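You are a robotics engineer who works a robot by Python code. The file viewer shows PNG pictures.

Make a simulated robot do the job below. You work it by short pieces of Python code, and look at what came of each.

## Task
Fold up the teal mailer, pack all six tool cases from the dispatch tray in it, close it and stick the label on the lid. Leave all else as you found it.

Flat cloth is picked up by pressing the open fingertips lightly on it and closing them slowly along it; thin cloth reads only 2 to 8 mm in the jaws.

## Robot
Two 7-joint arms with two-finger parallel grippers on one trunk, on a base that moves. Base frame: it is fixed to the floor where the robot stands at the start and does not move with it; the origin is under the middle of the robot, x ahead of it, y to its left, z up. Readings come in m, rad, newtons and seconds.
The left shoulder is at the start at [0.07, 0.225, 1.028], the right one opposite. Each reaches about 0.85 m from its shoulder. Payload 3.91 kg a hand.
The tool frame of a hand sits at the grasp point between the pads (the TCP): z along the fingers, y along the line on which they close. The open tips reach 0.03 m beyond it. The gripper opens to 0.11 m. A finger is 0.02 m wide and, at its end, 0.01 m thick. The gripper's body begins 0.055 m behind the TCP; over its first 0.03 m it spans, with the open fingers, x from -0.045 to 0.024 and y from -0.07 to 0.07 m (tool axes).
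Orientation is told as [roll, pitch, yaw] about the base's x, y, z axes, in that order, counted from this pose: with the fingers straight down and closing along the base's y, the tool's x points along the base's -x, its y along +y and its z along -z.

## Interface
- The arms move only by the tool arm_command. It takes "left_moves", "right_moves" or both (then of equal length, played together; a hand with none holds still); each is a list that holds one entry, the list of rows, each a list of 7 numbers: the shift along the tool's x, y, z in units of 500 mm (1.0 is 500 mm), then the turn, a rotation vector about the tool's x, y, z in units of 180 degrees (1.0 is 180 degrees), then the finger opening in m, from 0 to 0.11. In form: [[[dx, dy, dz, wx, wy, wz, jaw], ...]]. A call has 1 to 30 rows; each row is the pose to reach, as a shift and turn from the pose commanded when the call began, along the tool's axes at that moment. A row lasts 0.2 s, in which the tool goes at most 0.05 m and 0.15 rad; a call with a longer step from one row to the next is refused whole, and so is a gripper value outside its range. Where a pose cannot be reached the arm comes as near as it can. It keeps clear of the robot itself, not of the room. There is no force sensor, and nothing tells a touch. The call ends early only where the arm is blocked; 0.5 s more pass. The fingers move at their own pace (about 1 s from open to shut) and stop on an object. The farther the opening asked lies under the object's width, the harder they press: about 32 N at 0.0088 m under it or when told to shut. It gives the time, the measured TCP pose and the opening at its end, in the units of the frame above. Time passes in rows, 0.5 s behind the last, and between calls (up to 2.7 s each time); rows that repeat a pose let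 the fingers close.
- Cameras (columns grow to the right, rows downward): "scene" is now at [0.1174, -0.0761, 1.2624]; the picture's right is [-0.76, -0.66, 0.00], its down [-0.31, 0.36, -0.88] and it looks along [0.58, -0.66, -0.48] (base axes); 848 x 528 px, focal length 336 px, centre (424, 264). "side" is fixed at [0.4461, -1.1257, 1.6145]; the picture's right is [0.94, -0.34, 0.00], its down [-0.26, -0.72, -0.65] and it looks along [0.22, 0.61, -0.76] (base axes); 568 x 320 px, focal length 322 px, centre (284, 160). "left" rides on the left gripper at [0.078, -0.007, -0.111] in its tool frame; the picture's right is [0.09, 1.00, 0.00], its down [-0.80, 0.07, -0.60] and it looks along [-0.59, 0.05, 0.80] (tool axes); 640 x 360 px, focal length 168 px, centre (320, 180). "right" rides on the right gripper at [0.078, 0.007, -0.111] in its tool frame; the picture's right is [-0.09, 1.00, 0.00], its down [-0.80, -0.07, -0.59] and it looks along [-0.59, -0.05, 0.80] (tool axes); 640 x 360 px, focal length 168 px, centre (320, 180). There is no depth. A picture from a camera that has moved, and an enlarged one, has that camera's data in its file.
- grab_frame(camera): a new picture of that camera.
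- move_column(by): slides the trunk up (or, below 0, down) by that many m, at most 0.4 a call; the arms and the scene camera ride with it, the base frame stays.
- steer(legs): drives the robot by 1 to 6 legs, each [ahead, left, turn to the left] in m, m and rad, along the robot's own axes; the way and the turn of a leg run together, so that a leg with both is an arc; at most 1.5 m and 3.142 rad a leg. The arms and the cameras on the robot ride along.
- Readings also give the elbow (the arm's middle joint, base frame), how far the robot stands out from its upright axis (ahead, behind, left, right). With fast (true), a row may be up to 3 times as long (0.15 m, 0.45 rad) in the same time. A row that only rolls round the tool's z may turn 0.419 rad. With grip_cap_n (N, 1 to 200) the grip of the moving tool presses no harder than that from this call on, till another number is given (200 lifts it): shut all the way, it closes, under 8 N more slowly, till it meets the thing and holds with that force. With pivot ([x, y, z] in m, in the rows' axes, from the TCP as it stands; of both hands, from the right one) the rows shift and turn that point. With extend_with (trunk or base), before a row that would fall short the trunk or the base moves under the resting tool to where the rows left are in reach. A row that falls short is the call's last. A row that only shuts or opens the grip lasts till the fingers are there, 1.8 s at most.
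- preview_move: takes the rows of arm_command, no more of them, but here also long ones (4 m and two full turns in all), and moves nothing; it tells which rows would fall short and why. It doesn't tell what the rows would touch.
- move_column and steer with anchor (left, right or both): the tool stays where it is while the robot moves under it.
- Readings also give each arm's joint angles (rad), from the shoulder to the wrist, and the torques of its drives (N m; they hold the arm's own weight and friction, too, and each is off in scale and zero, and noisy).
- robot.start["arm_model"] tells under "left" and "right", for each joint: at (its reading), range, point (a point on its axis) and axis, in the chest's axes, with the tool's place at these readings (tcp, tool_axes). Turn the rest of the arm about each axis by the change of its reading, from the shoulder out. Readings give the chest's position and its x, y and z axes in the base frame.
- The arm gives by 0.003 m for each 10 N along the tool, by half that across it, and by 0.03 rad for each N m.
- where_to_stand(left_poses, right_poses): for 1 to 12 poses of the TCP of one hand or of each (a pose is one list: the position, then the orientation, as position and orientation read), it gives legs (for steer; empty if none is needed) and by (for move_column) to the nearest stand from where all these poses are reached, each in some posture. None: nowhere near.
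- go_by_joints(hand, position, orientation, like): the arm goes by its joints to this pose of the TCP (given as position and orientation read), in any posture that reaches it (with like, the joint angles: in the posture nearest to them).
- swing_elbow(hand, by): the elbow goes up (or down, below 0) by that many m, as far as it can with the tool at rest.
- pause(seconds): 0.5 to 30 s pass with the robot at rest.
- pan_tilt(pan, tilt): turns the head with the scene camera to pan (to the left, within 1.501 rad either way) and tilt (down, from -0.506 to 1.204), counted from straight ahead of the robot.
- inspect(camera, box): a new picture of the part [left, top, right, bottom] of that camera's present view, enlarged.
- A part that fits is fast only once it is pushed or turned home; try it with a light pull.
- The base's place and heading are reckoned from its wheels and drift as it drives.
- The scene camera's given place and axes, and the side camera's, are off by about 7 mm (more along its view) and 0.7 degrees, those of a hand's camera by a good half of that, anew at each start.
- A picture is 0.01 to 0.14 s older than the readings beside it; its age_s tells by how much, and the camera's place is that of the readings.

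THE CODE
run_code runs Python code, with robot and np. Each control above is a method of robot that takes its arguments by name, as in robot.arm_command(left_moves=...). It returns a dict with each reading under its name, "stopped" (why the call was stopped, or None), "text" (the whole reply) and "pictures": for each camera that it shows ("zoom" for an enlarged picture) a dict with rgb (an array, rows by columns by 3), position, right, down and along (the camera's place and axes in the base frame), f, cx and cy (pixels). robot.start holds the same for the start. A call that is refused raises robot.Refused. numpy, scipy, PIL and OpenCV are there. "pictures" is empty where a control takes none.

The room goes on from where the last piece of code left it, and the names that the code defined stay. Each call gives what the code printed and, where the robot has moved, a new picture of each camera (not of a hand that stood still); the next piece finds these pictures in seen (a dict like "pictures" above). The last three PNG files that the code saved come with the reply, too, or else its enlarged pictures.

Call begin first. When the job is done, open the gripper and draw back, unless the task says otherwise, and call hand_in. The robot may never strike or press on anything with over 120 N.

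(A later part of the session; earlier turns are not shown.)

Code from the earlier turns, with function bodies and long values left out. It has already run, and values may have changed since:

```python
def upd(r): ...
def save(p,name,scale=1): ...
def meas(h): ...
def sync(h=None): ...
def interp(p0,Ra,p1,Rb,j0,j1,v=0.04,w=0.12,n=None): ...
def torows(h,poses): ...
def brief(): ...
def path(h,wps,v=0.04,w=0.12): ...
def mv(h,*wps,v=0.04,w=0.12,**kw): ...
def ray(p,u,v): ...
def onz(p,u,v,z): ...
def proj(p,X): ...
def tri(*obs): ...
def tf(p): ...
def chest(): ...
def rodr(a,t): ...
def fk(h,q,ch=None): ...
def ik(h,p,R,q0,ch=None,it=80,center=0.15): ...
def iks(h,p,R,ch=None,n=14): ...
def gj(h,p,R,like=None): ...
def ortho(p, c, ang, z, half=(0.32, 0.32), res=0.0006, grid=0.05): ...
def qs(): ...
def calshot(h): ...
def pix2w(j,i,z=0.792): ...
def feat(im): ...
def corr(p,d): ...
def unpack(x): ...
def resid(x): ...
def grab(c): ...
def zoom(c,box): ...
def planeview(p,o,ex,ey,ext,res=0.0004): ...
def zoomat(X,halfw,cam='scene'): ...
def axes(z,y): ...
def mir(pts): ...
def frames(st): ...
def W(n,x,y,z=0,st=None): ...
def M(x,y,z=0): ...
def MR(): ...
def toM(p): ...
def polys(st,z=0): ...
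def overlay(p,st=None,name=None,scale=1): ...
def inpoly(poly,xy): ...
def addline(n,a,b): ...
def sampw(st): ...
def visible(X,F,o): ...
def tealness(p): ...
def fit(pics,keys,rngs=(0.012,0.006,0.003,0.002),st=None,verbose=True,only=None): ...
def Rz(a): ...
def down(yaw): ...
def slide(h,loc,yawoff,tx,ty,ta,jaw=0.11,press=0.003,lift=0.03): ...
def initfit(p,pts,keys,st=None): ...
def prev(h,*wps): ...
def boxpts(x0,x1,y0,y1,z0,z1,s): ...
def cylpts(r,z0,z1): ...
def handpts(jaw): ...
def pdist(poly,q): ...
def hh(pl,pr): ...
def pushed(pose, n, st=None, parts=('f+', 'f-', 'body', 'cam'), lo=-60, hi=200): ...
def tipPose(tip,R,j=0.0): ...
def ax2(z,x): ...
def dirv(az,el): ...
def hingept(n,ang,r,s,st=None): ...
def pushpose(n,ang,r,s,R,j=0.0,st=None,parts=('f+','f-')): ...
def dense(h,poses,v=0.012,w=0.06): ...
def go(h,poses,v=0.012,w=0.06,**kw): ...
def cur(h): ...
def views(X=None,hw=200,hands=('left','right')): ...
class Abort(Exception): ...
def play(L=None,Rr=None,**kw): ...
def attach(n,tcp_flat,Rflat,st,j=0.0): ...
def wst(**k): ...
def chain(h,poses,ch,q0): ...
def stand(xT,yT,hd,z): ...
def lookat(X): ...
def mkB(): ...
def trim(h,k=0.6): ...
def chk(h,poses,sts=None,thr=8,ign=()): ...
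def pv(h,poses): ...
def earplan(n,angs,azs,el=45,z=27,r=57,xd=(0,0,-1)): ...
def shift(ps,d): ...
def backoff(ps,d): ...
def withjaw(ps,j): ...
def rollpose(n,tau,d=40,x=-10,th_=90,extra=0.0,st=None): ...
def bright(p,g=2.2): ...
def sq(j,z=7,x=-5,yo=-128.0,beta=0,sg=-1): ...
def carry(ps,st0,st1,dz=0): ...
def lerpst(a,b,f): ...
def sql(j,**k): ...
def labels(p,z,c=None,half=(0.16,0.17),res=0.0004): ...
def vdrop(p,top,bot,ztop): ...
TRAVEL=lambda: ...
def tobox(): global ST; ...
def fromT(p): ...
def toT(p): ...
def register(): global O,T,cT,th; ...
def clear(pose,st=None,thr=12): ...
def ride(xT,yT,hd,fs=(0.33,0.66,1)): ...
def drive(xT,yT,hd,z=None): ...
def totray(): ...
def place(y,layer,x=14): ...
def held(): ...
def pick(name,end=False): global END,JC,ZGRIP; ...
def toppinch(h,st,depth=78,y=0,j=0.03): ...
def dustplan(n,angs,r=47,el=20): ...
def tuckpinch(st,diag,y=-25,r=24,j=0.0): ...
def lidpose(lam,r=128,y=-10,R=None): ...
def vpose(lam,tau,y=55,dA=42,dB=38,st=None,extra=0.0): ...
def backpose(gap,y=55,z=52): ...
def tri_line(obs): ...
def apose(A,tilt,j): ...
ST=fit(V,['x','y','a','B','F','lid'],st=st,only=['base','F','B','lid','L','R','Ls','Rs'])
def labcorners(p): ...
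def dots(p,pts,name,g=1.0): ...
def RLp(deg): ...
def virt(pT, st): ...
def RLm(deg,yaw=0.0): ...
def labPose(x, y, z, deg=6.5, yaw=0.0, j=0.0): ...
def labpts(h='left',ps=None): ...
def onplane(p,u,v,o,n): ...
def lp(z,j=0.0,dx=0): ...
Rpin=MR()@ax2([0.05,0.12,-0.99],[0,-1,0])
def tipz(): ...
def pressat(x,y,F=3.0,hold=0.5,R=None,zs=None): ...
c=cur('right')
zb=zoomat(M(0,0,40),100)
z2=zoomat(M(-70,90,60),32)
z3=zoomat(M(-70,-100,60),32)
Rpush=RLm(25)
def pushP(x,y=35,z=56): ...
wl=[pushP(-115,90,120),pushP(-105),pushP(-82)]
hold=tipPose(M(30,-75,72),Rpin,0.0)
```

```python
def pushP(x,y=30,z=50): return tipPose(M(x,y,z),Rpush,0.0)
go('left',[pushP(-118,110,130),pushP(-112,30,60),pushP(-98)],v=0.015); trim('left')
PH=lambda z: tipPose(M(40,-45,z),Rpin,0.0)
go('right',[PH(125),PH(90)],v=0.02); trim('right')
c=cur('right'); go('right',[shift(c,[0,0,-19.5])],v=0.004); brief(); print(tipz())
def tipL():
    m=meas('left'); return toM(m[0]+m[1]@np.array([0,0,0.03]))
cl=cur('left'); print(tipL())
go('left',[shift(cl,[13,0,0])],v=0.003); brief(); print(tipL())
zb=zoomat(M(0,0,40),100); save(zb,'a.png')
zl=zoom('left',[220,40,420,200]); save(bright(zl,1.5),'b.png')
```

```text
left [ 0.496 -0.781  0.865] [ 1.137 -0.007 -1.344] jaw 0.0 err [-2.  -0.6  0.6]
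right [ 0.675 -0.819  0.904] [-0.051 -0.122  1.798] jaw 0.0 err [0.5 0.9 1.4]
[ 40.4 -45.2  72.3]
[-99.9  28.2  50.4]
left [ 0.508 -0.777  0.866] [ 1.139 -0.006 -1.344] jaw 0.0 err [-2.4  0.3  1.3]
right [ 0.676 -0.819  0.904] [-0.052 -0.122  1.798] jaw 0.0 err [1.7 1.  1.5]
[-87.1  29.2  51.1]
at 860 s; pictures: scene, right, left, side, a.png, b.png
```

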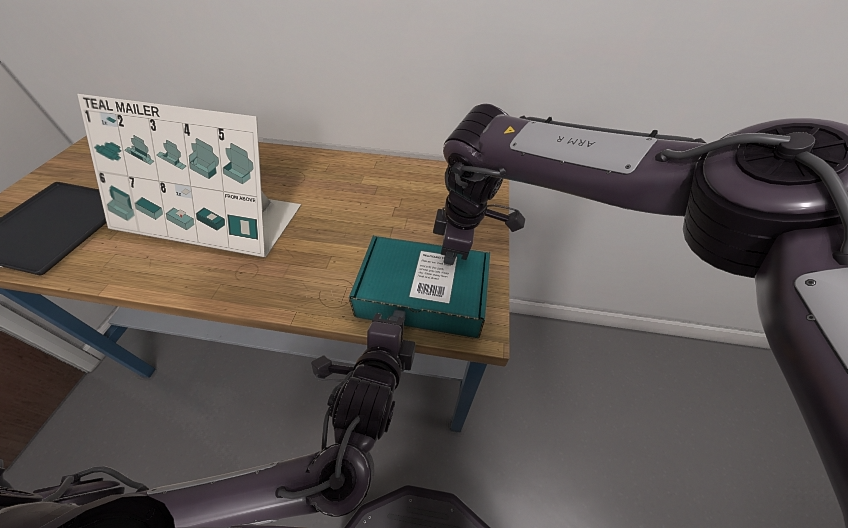

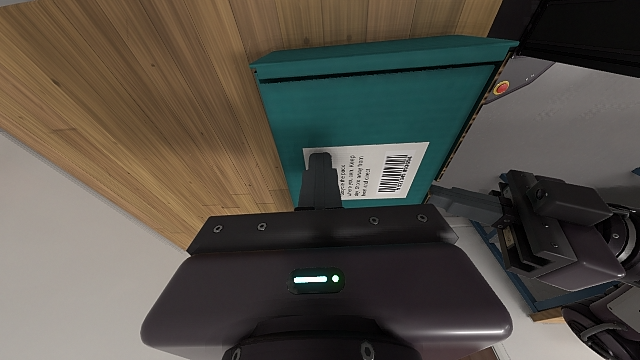

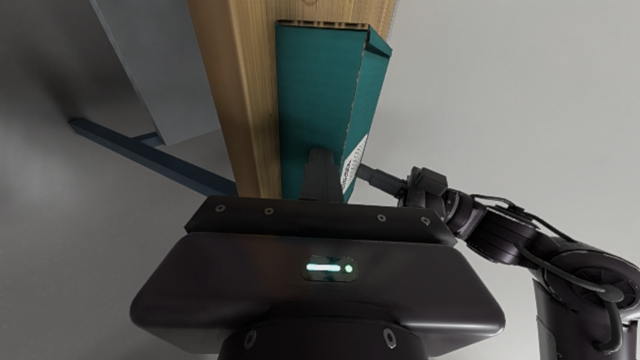

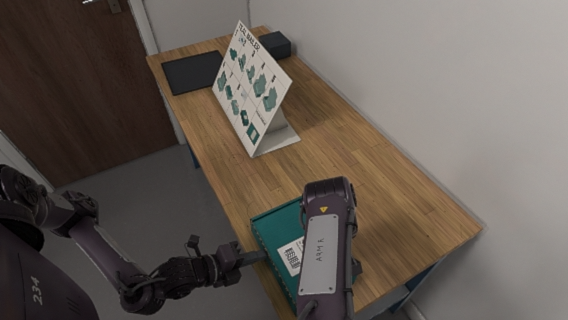

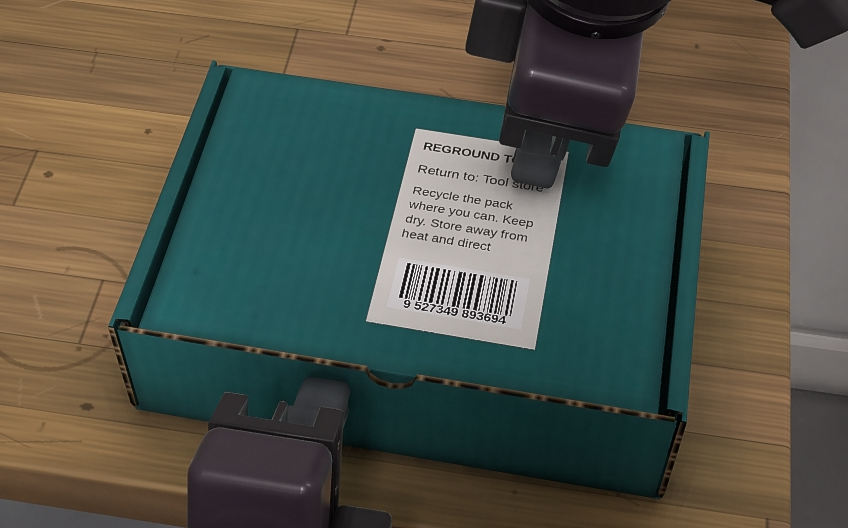

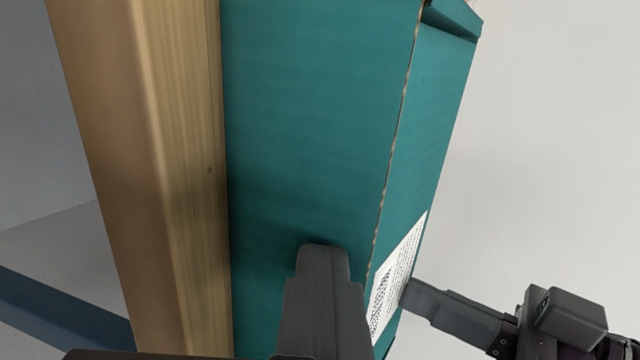

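```python
robot.pause(seconds=1.5)
go('left',[shift(cl,[-8,0,0])],v=0.004); robot.pause(seconds=2); brief()
zb=zoomat(M(0,0,40),100); save(zb,'a.png')
c=cur('right'); go('right',[shift(c,[0,0,22])],v=0.005); robot.pause(seconds=3)
zb=zoomat(M(0,0,40),100); save(zb,'b.png')
```

```text
left [ 0.489 -0.782  0.864] [ 1.136 -0.006 -1.346] jaw 0.0 err [-1.  -0.2  0. ]
right [ 0.676 -0.819  0.904] [-0.051 -0.121  1.798] jaw 0.0 err [1.7 1.  1.4]
at 869 s; pictures: scene, right, left, side, a.png, b.png
```

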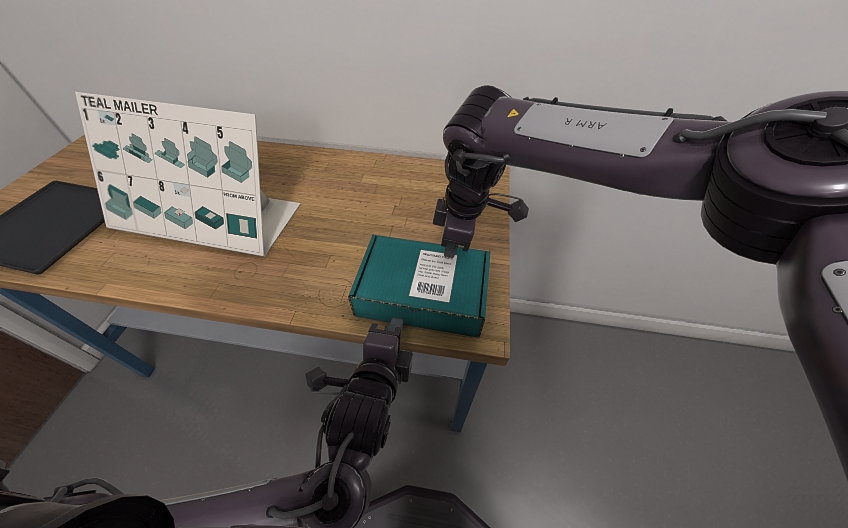

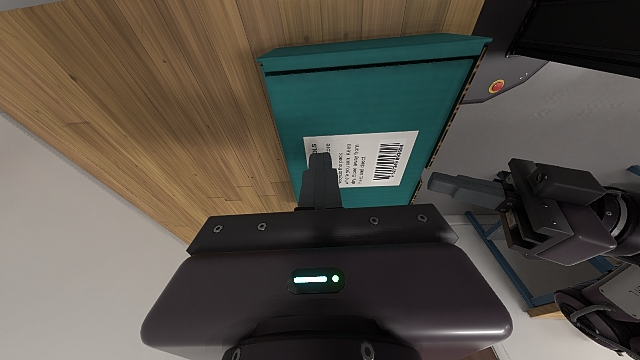

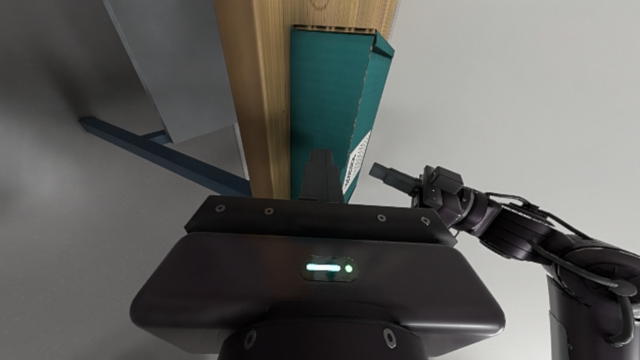

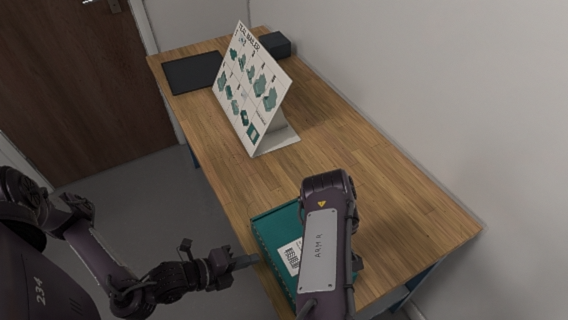

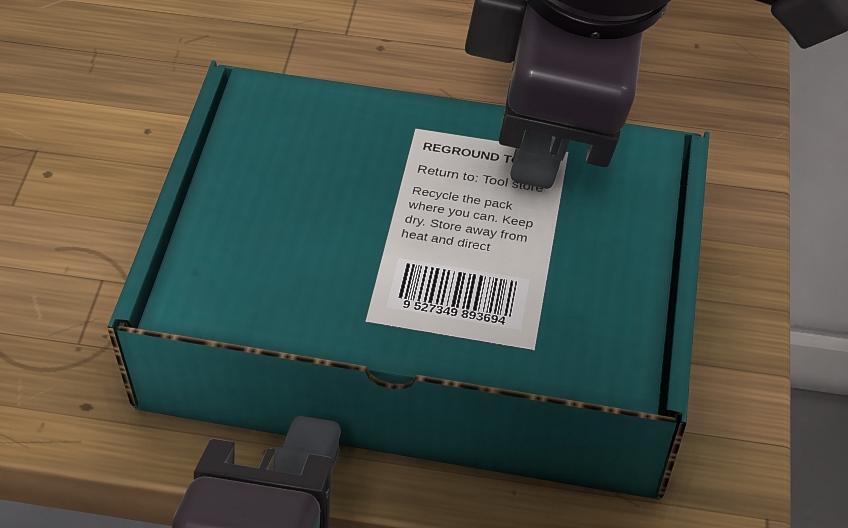

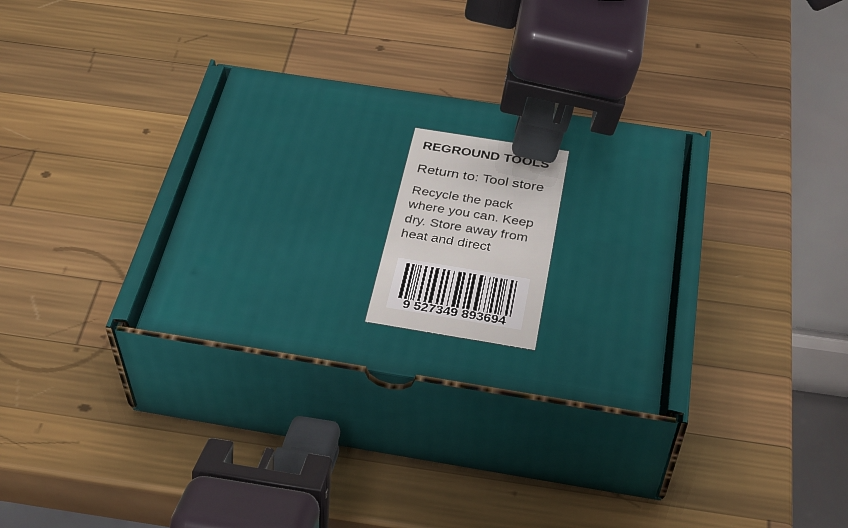

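```python
go('left',[pushP(-120,60,90),withjaw(pushP(-110,200,170),0.03)],v=0.02)
pts_=[(48,-48),(2,-48),(-42,-48),(-42,5),(2,5),(48,5)]
print(pv('right',[tipPose(M(x,y,68),Rpin,0.0) for x,y in pts_]))
for x,y in pts_: pressat(x,y,F=2.6)
c=cur('right'); go('right',[shift(c,[0,0,30]),shift(c,[-60,-190,50])],v=0.02); brief()
zb=zoomat(M(0,0,40),100); save(zb,'a.png')
```

```text
NOTE: None ['left hand out of reach, approached as far as the arm can: row 9 (row 9: joint 4 at its end (1 is at the shoulder); short by 0.013 m and 0.0 rad)']
left [ 0.457 -0.669  0.952] [ 1.131  0.    -1.355] jaw 0.0299 err [0. 0. 0.]
right [ 0.673 -0.819  0.925] [-0.051 -0.121  1.799] jaw 0.0 err [-1.7  1.3  0.7]
qL [ 0.199  1.321 -1.293  2.522  1.051 -0.784 -1.005] qR [ 1.766  0.021 -2.019  1.089 -1.117  0.379  1.154]
Traceback (most recent call last):
  File "code130", line 1, in <module>
    go('left',[pushP(-120,60,90),withjaw(pushP(-110,200,170),0.03)],v=0.02)
    ~~^^^^^^^^^^^^^^^^^^^^^^^^^^^^^^^^^^^^^^^^^^^^^^^^^^^^^^^^^^^^^^^^^^^^^
  File "code28", line 20, in go
    s=dense(h,poses,v,w); return play(L=s,**kw) if h=='left' else play(Rr=s,**kw)
                                 ~~~~^^^^^^^^^^
  File "code32", line 5, in play
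    if not _play(L,Rr,**kw): brief(); qs(); raise Abort()
                                            ^^^^^^^^^^^^^
Abort
at 871 s; pictures: scene, left, side
```

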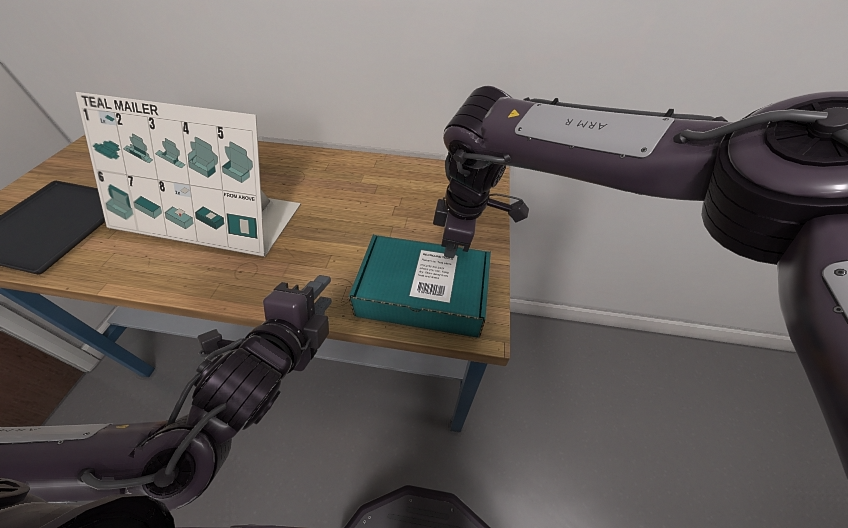

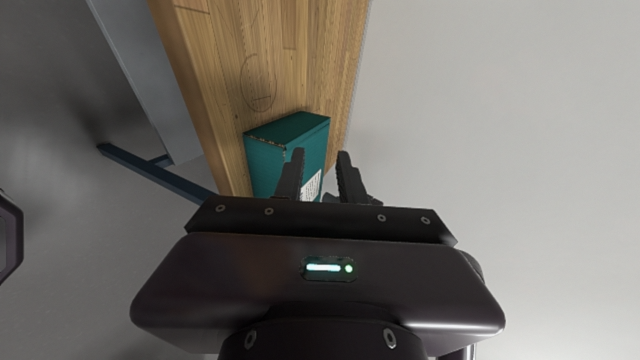

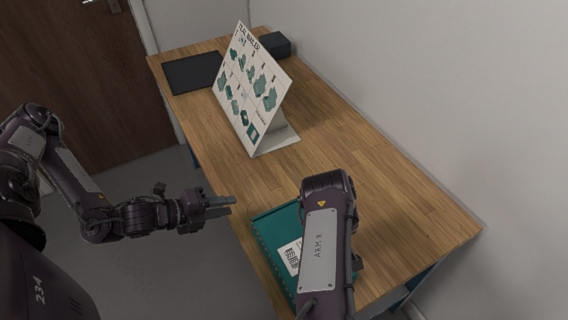

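```python
trim('right')
pts_=[(48,-48),(2,-48),(-42,-48),(-42,5),(2,5),(48,5)]
ok=pv('right',[tipPose(M(x,y,68),Rpin,0.0) for x,y in pts_]); print(hh(cur('left'),tipPose(M(-42,5,68),Rpin,0.0)))
if ok:
    for x,y in pts_: pressat(x,y,F=2.6)
    c=cur('right'); go('right',[shift(c,[0,0,30]),shift(c,[-90,-200,50])],v=0.02); brief()
zb=zoomat(M(0,0,40),100); save(zb,'a.png')
```

```text
PREV every row is in reach
103
(48, -48) e0 -1.1 [(73.8, np.float64(72.2)), (71.3, np.float64(71.9)), (70.3, np.float64(71.9))] [ 49.6 -45.4  71.9]
(2, -48) e0 -0.7 [(72.0, np.float64(71.7)), (np.float64(69.8), np.float64(71.5))] [  2.7 -48.3  71.5]
(-42, -48) e0 -1.8 [(70.3, np.float64(69.8)), (np.float64(69.0), np.float64(69.6))] [-39.9 -47.7  69.6]
(-42, 5) e0 -1.7 [(70.3, np.float64(68.8)), (np.float64(67.9), np.float64(68.6))] [-40.1   4.9  68.6]
(2, 5) e0 -1.1 [(72.0, np.float64(71.3)), (np.float64(69.8), np.float64(71.1))] [ 2.4  6.5 71.1]
(48, 5) e0 -0.3 [(73.8, np.float64(73.2)), (71.3, np.float64(73.0)), (70.3, np.float64(72.8))] [49.4  6.  72.8]
left [ 0.458 -0.67   0.952] [ 1.131  0.    -1.355] jaw 0.0299 err [ 0.9 -1.7 -0.2]
right [ 0.629 -0.982  0.969] [-0.05  -0.12   1.796] jaw 0.0 err [ 1.2  1.6 -3.7]
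at 902 s; pictures: scene, right, side, a.png
```

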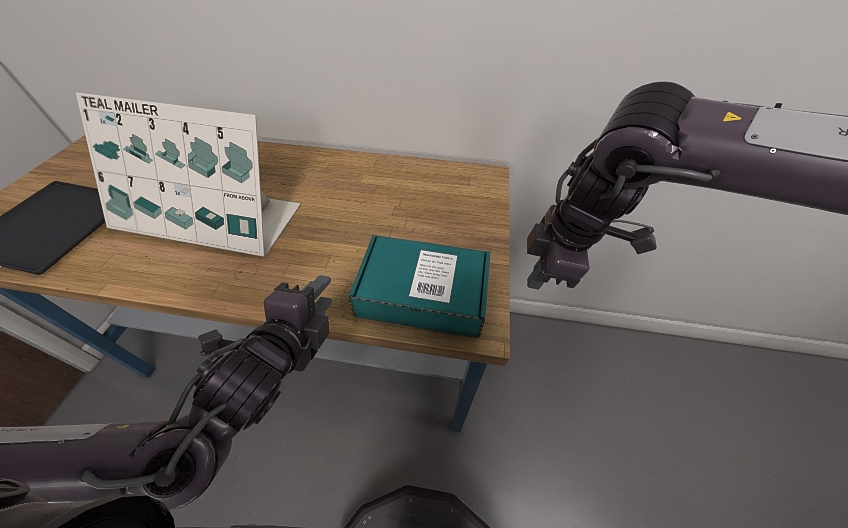

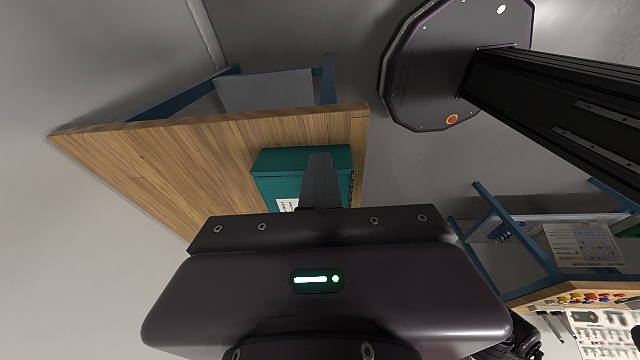

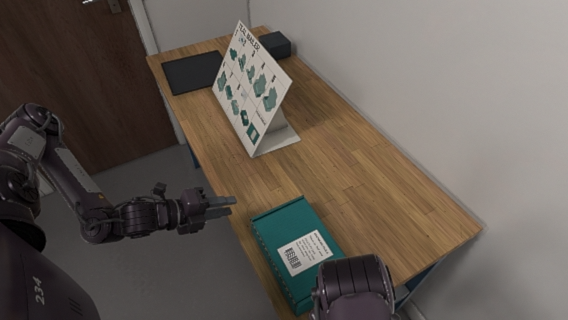

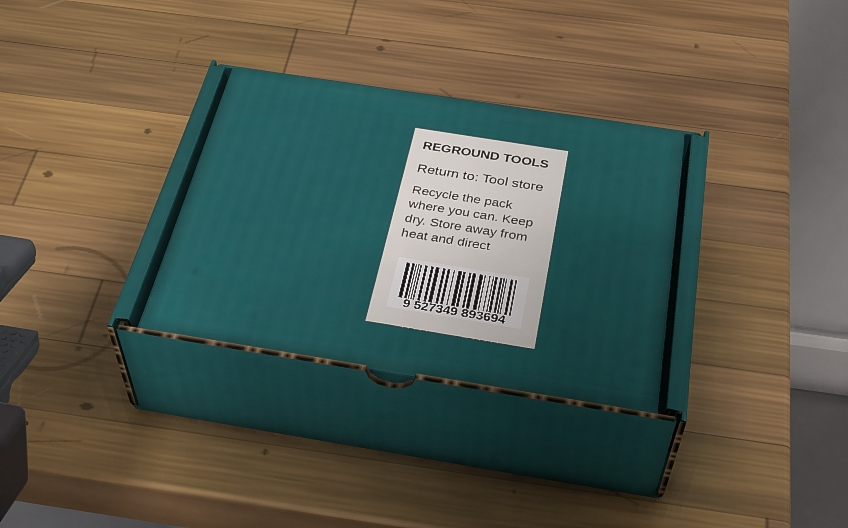

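```python
R45=RLm(50)
PL=lambda z: tipPose(M(10,78,z),R45,0.0)
PR=lambda z,y=-42: tipPose(M(30,y,z),Rpin,0.0)
wl=[tipPose(M(-50,130,140),RLm(35),0.0),PL(115),PL(92)]
print(pv('left',wl+[PL(72)]), pv('right',[PR(120),PR(72)]), hh(PL(74),PR(72,-36)), hh(PL(115),PR(120)))
go('left',wl,v=0.02); trim('left'); cl=cur('left'); print(tipL())
for dz in (-14,-16,-18):
    go('left',[shift(cl,[0,0,dz])],v=0.004); e=tipL()[2]-(92+dz); print(dz,tipL().round(1),round(e,1))
    if e>1.8: break
brief()
go('right',[PR(120,-110),PR(90)],v=0.02); trim('right'); cr=cur('right'); print(tipz())
zb=zoomat(M(0,0,40),100); save(zb,'a.png')
```

```text
PREV every row is in reach
PREV every row is in reach
True True 55 60
[11.  75.3 90.3]
-14 [10.1 76.7 77.1] -0.9
-16 [11.3 74.7 75.2] -0.8
-18 [11.3 74.7 75. ] 1.0
left [ 0.602 -0.709  0.9  ] [ 0.706  0.003 -1.34 ] jaw 0.0001 err [ 0.9 -1.6  1.9]
right [ 0.629 -0.984  0.971] [-0.05  -0.12   1.796] jaw 0.0 err [ 1.8 -0.7 -1.4]
[ 31.5 -40.5  87.7]
at 909 s; pictures: scene, right, left, side, a.png
```

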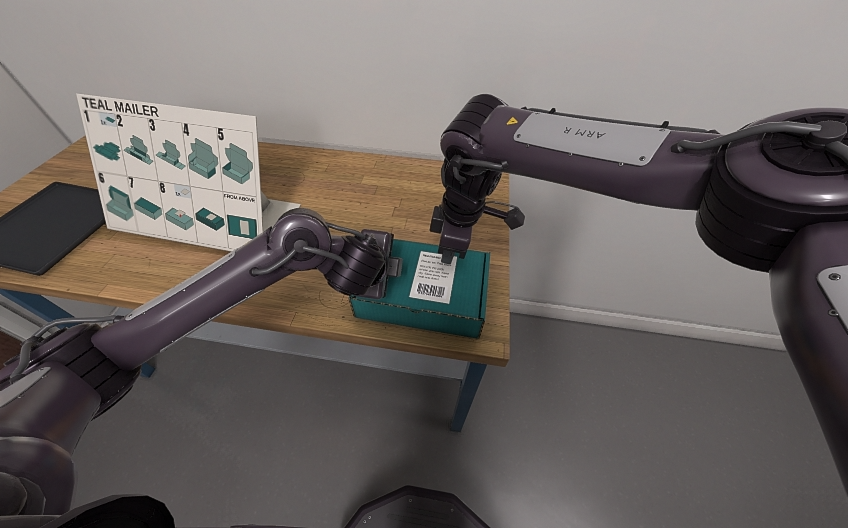

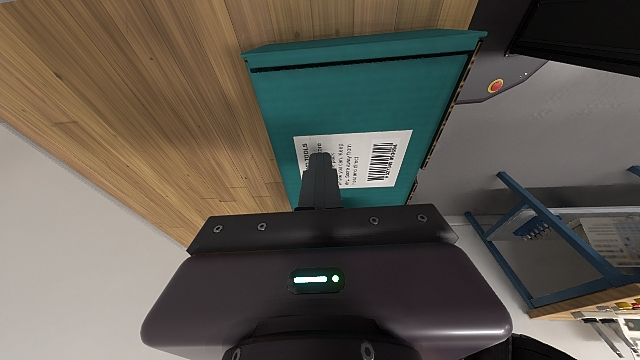

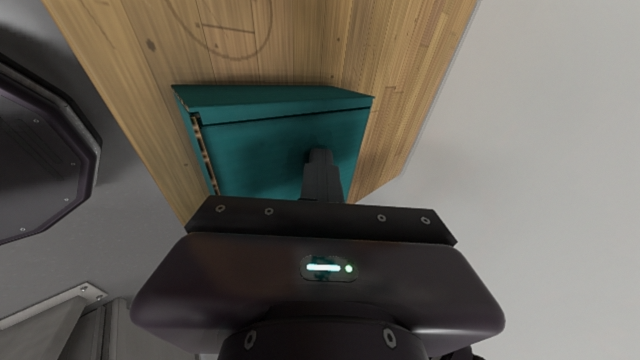

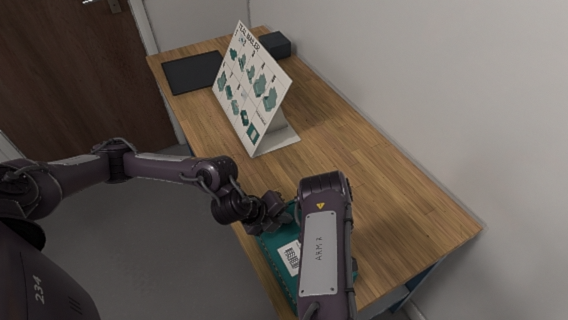

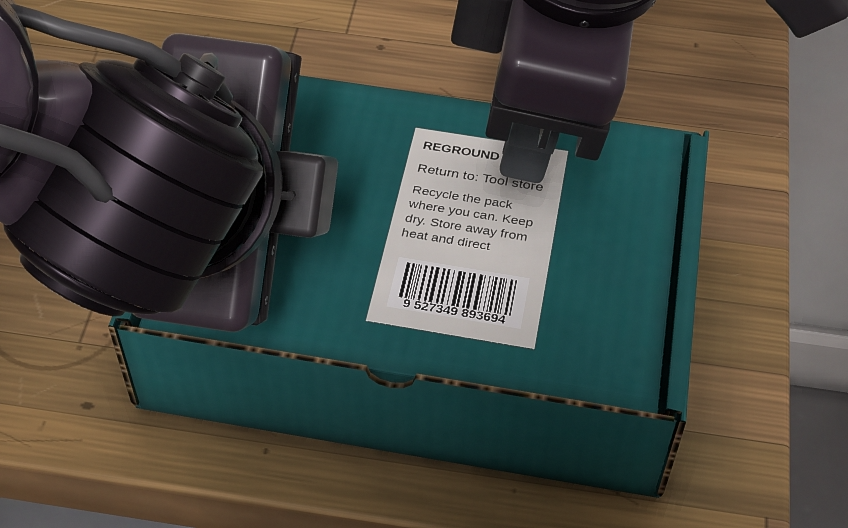

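```python
go('left',[shift(cl,[0,0,-19])],v=0.003)
z00=tipz()[2]
go('right',[shift(cr,[0,0,-(z00-73)])],v=0.004); t=tipz(); print(t.round(1))
c=cur('right'); dz=71.5-t[2]
go('right',[shift(c,[0,0,dz])],v=0.003); print(tipz().round(1)); brief()
def labc(p):
    g=p['rgb'].astype(int); m=(g[...,0]>140)&(abs(g[...,0]-g[...,2])<25)
    m[:230]=0; m[:,:340]=0; m[:,600:]=0; m[360:]=0
    ys,xs=np.nonzero(m); X=onz(p,xs.mean(),ys.mean(),0.871); 
    # left and right edge on one row
    r=np.nonzero(m[300])[0]
    return toM(onz(p,r.min(),300,0.87)).round(1),toM(onz(p,r.max(),300,0.87)).round(1)
z1=zoomat(M(0,0,40),100); print(labc(z1)); save(z1,'a.png')
c=cur('right'); go('right',[shift(c,[0,6,0])],v=0.002); print(tipz().round(1)); brief()
z2=zoomat(M(0,0,40),100); print(labc(z2)); save(z2,'b.png')
c=cur('right'); go('right',[shift(c,[0,-2,5]),shift(c,[0,-2,30])],v=0.006)
z3=zoomat(M(0,0,40),100); print(labc(z3)); save(z3,'c.png')
```

```text
[ 32.6 -39.9  73.6]
[ 31.4 -40.4  72.5]
left [ 0.601 -0.709  0.9  ] [ 0.707 -0.001 -1.34 ] jaw 0.0001 err [ 0.1 -1.   2.9]
right [ 0.665 -0.817  0.904] [-0.05  -0.12   1.799] jaw 0.0 err [0.3 0.8 1.2]
(array([-43. ,  17.2,  68. ]), array([-29. , -58.3,  68. ]))
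[ 32.4 -37.   72.6]
left [ 0.601 -0.709  0.9  ] [ 0.707 -0.001 -1.34 ] jaw 0.0001 err [ 0.1 -1.   2.9]
right [ 0.665 -0.813  0.904] [-0.05  -0.119  1.798] jaw 0.0 err [ 1.8 -1.5  1.4]
(array([-42.2,  17.5,  68. ]), array([-28.1, -58.2,  68. ]))
(array([-43.4,  17.5,  68. ]), array([-29.3, -58.3,  68. ]))
at 914 s; pictures: scene, right, side, a.png, b.png, c.png
```

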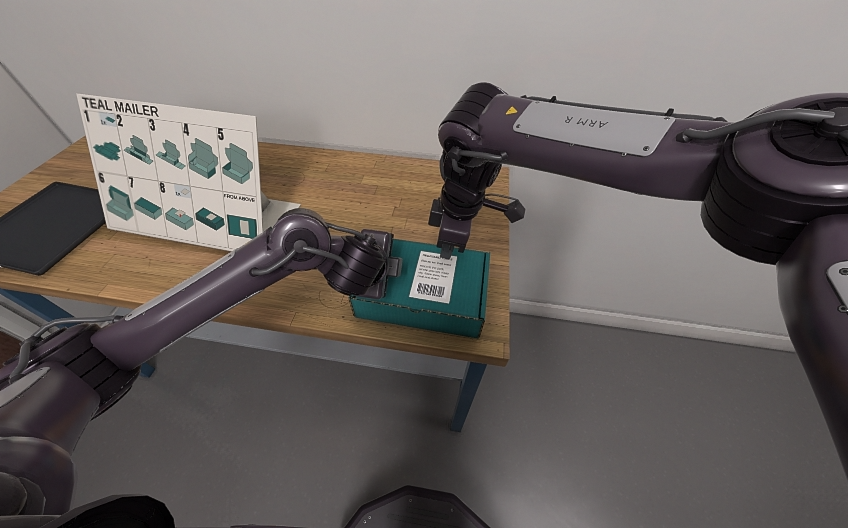

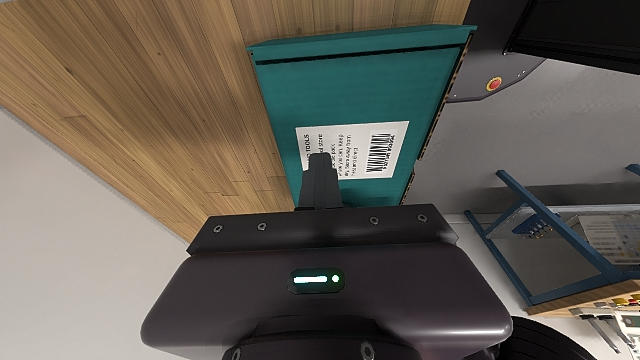

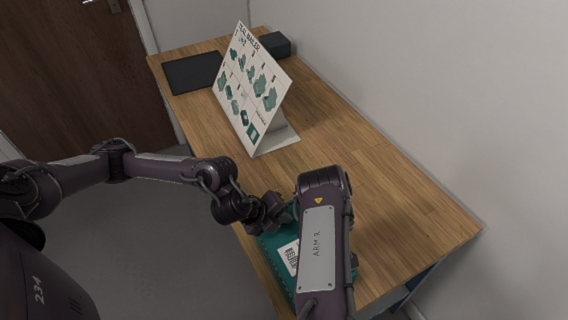

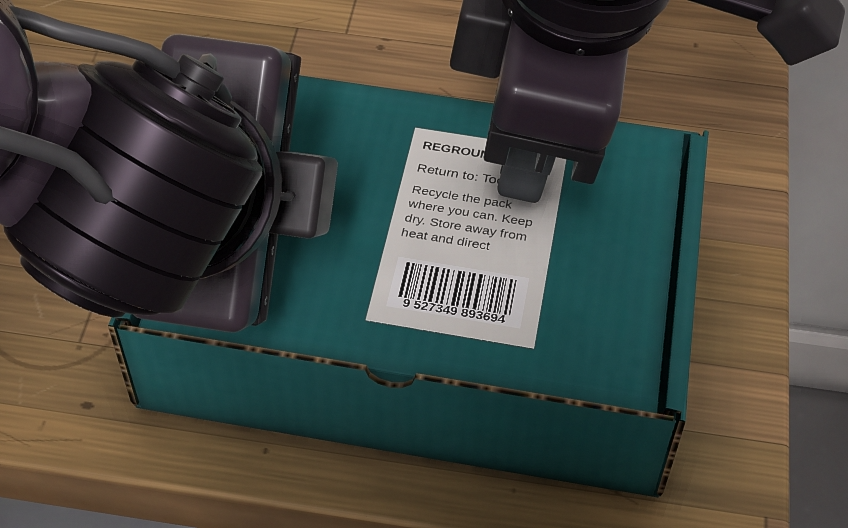

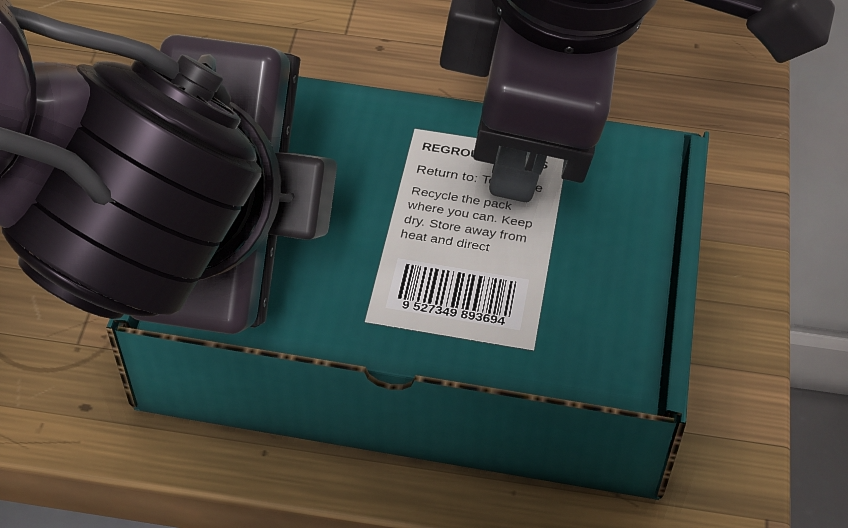

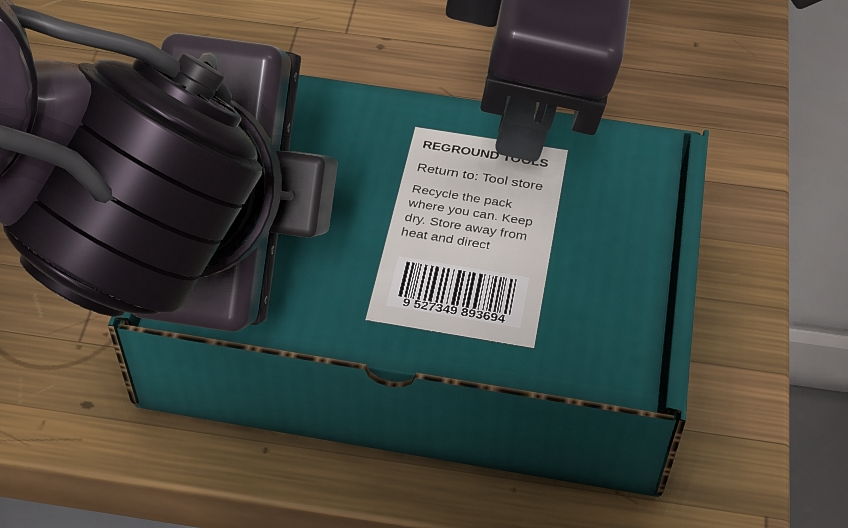

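```python
go('left',[shift(cl,[0,0,0])],v=0.005)
wl=[shift(cl,[0,0,35]),withjaw(tipPose(M(-40,190,170),RLm(35),0.0),0.07)]
c=cur('right')
wr=[shift(c,[0,0,30]),withjaw(shift(c,[-130,-240,70]),0.07)]
okl=pv('left',wl); okr=pv('right',wr)
if okl: go('left',wl,v=0.02)
if okr: go('right',wr,v=0.02)
robot.pause(seconds=15); brief()
print(toT(meas('left')[0]),toT(meas('right')[0]))
zb=zoomat(M(0,0,40),100); save(zb,'a.png')
zs_=zoom('side',[230,180,390,320]); save(zs_,'b.png')
zs2=zoom('side',[130,10,330,130]); save(zs2,'c.png')
```

```text
PREV every row is in reach
PREV every row is in reach
left [ 0.522 -0.611  0.99 ] [ 0.958 -0.002 -1.348] jaw 0.0707 err [ 0.1 -2.   0.7]
right [ 0.591 -1.077  1.001] [-0.051 -0.12   1.797] jaw 0.07 err [ 0.8 -0.5 -2. ]
[ 0.408 -0.701  0.99 ] [ 0.365 -1.17   1.001]
at 937 s; pictures: scene, right, left, side, a.png, b.png, c.png
```

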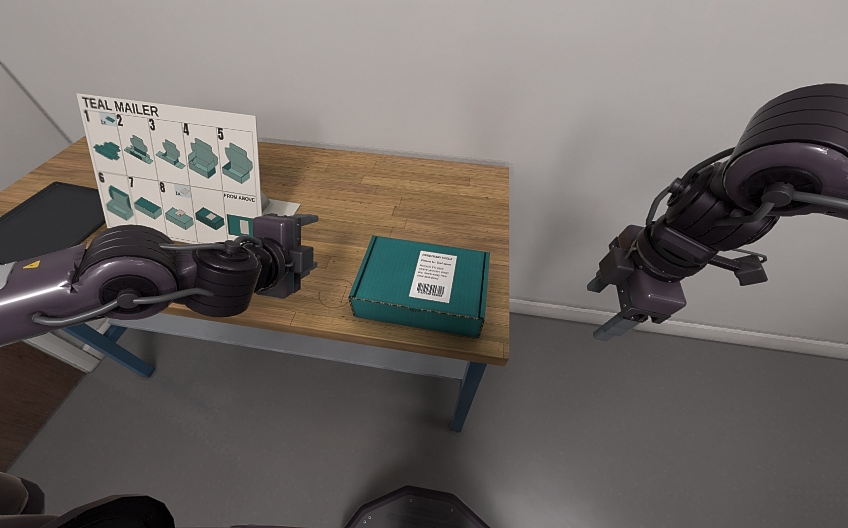

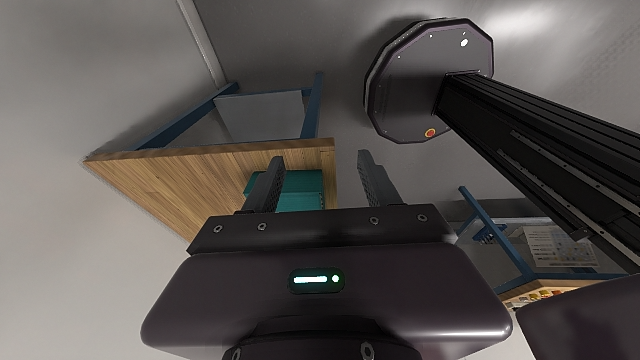

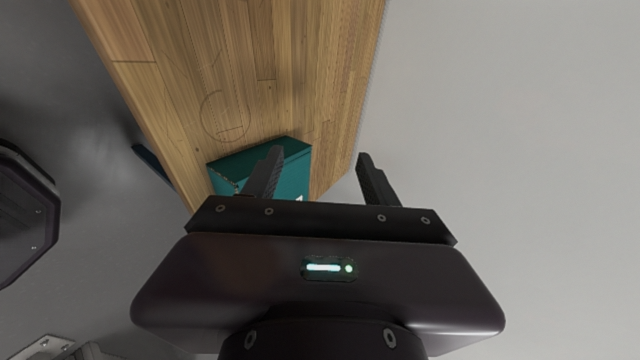

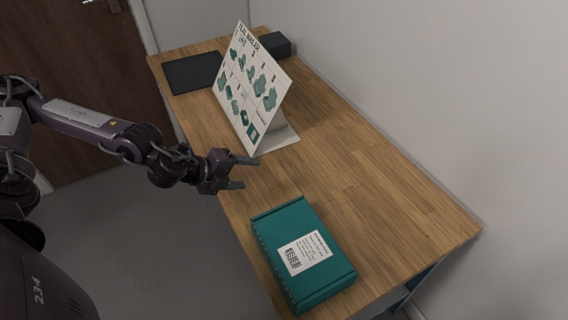

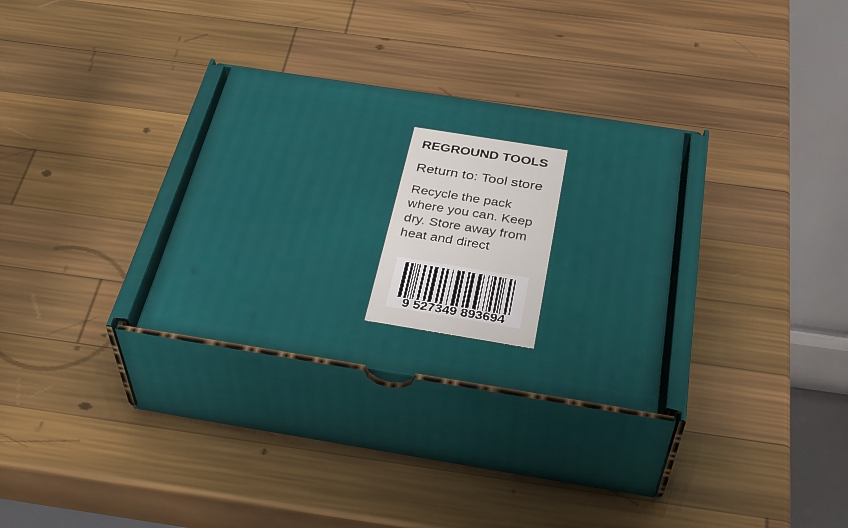

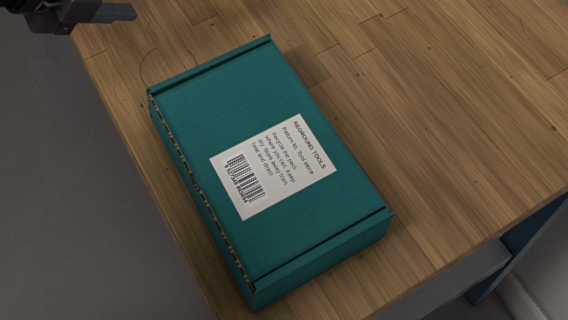

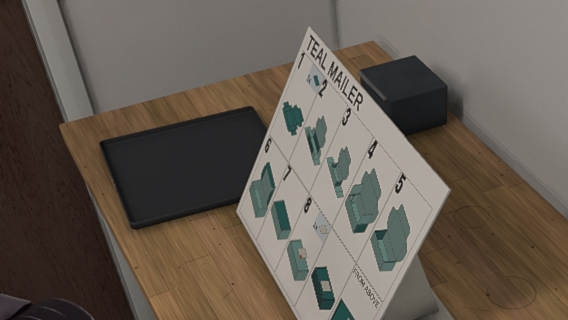

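```python
r=robot.move_column(by=0.10); print(r['stopped'], r['left_position'], r['right_position'])
robot.pause(seconds=3)
zs_=zoom('side',[200,150,420,320]); save(zs_,'a.png')
```

```text
None [0.5217, -0.6102, 1.0891] [0.5904, -1.0763, 1.1001]
at 941 s; pictures: scene, right, left, side, a.png
```

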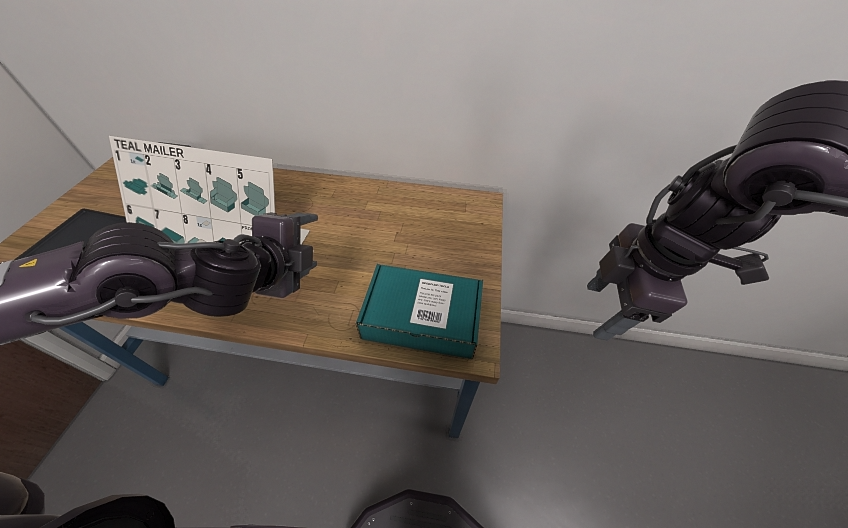

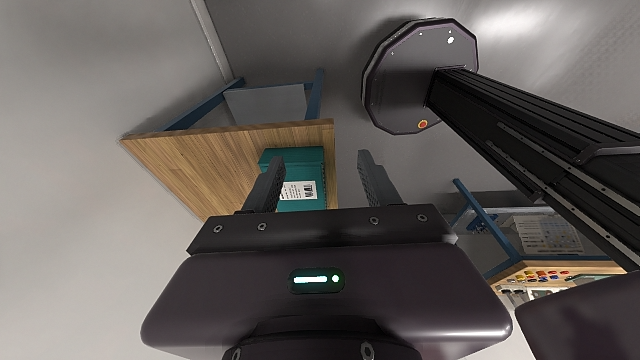

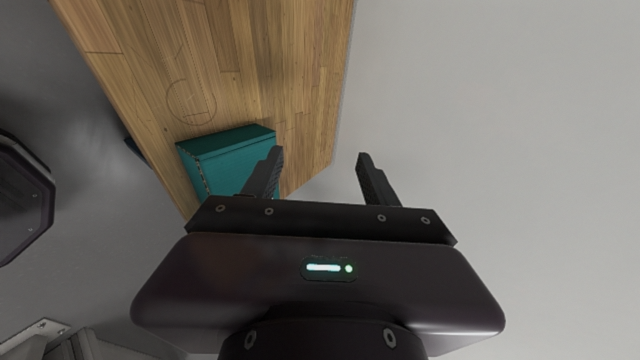

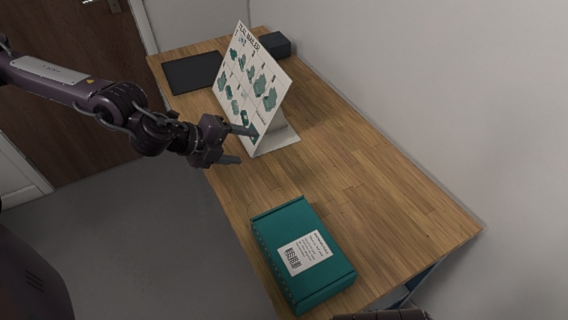

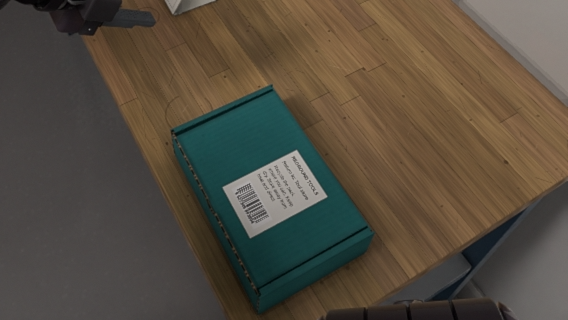

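Request:
hand_in()

```text
Handed in.
```

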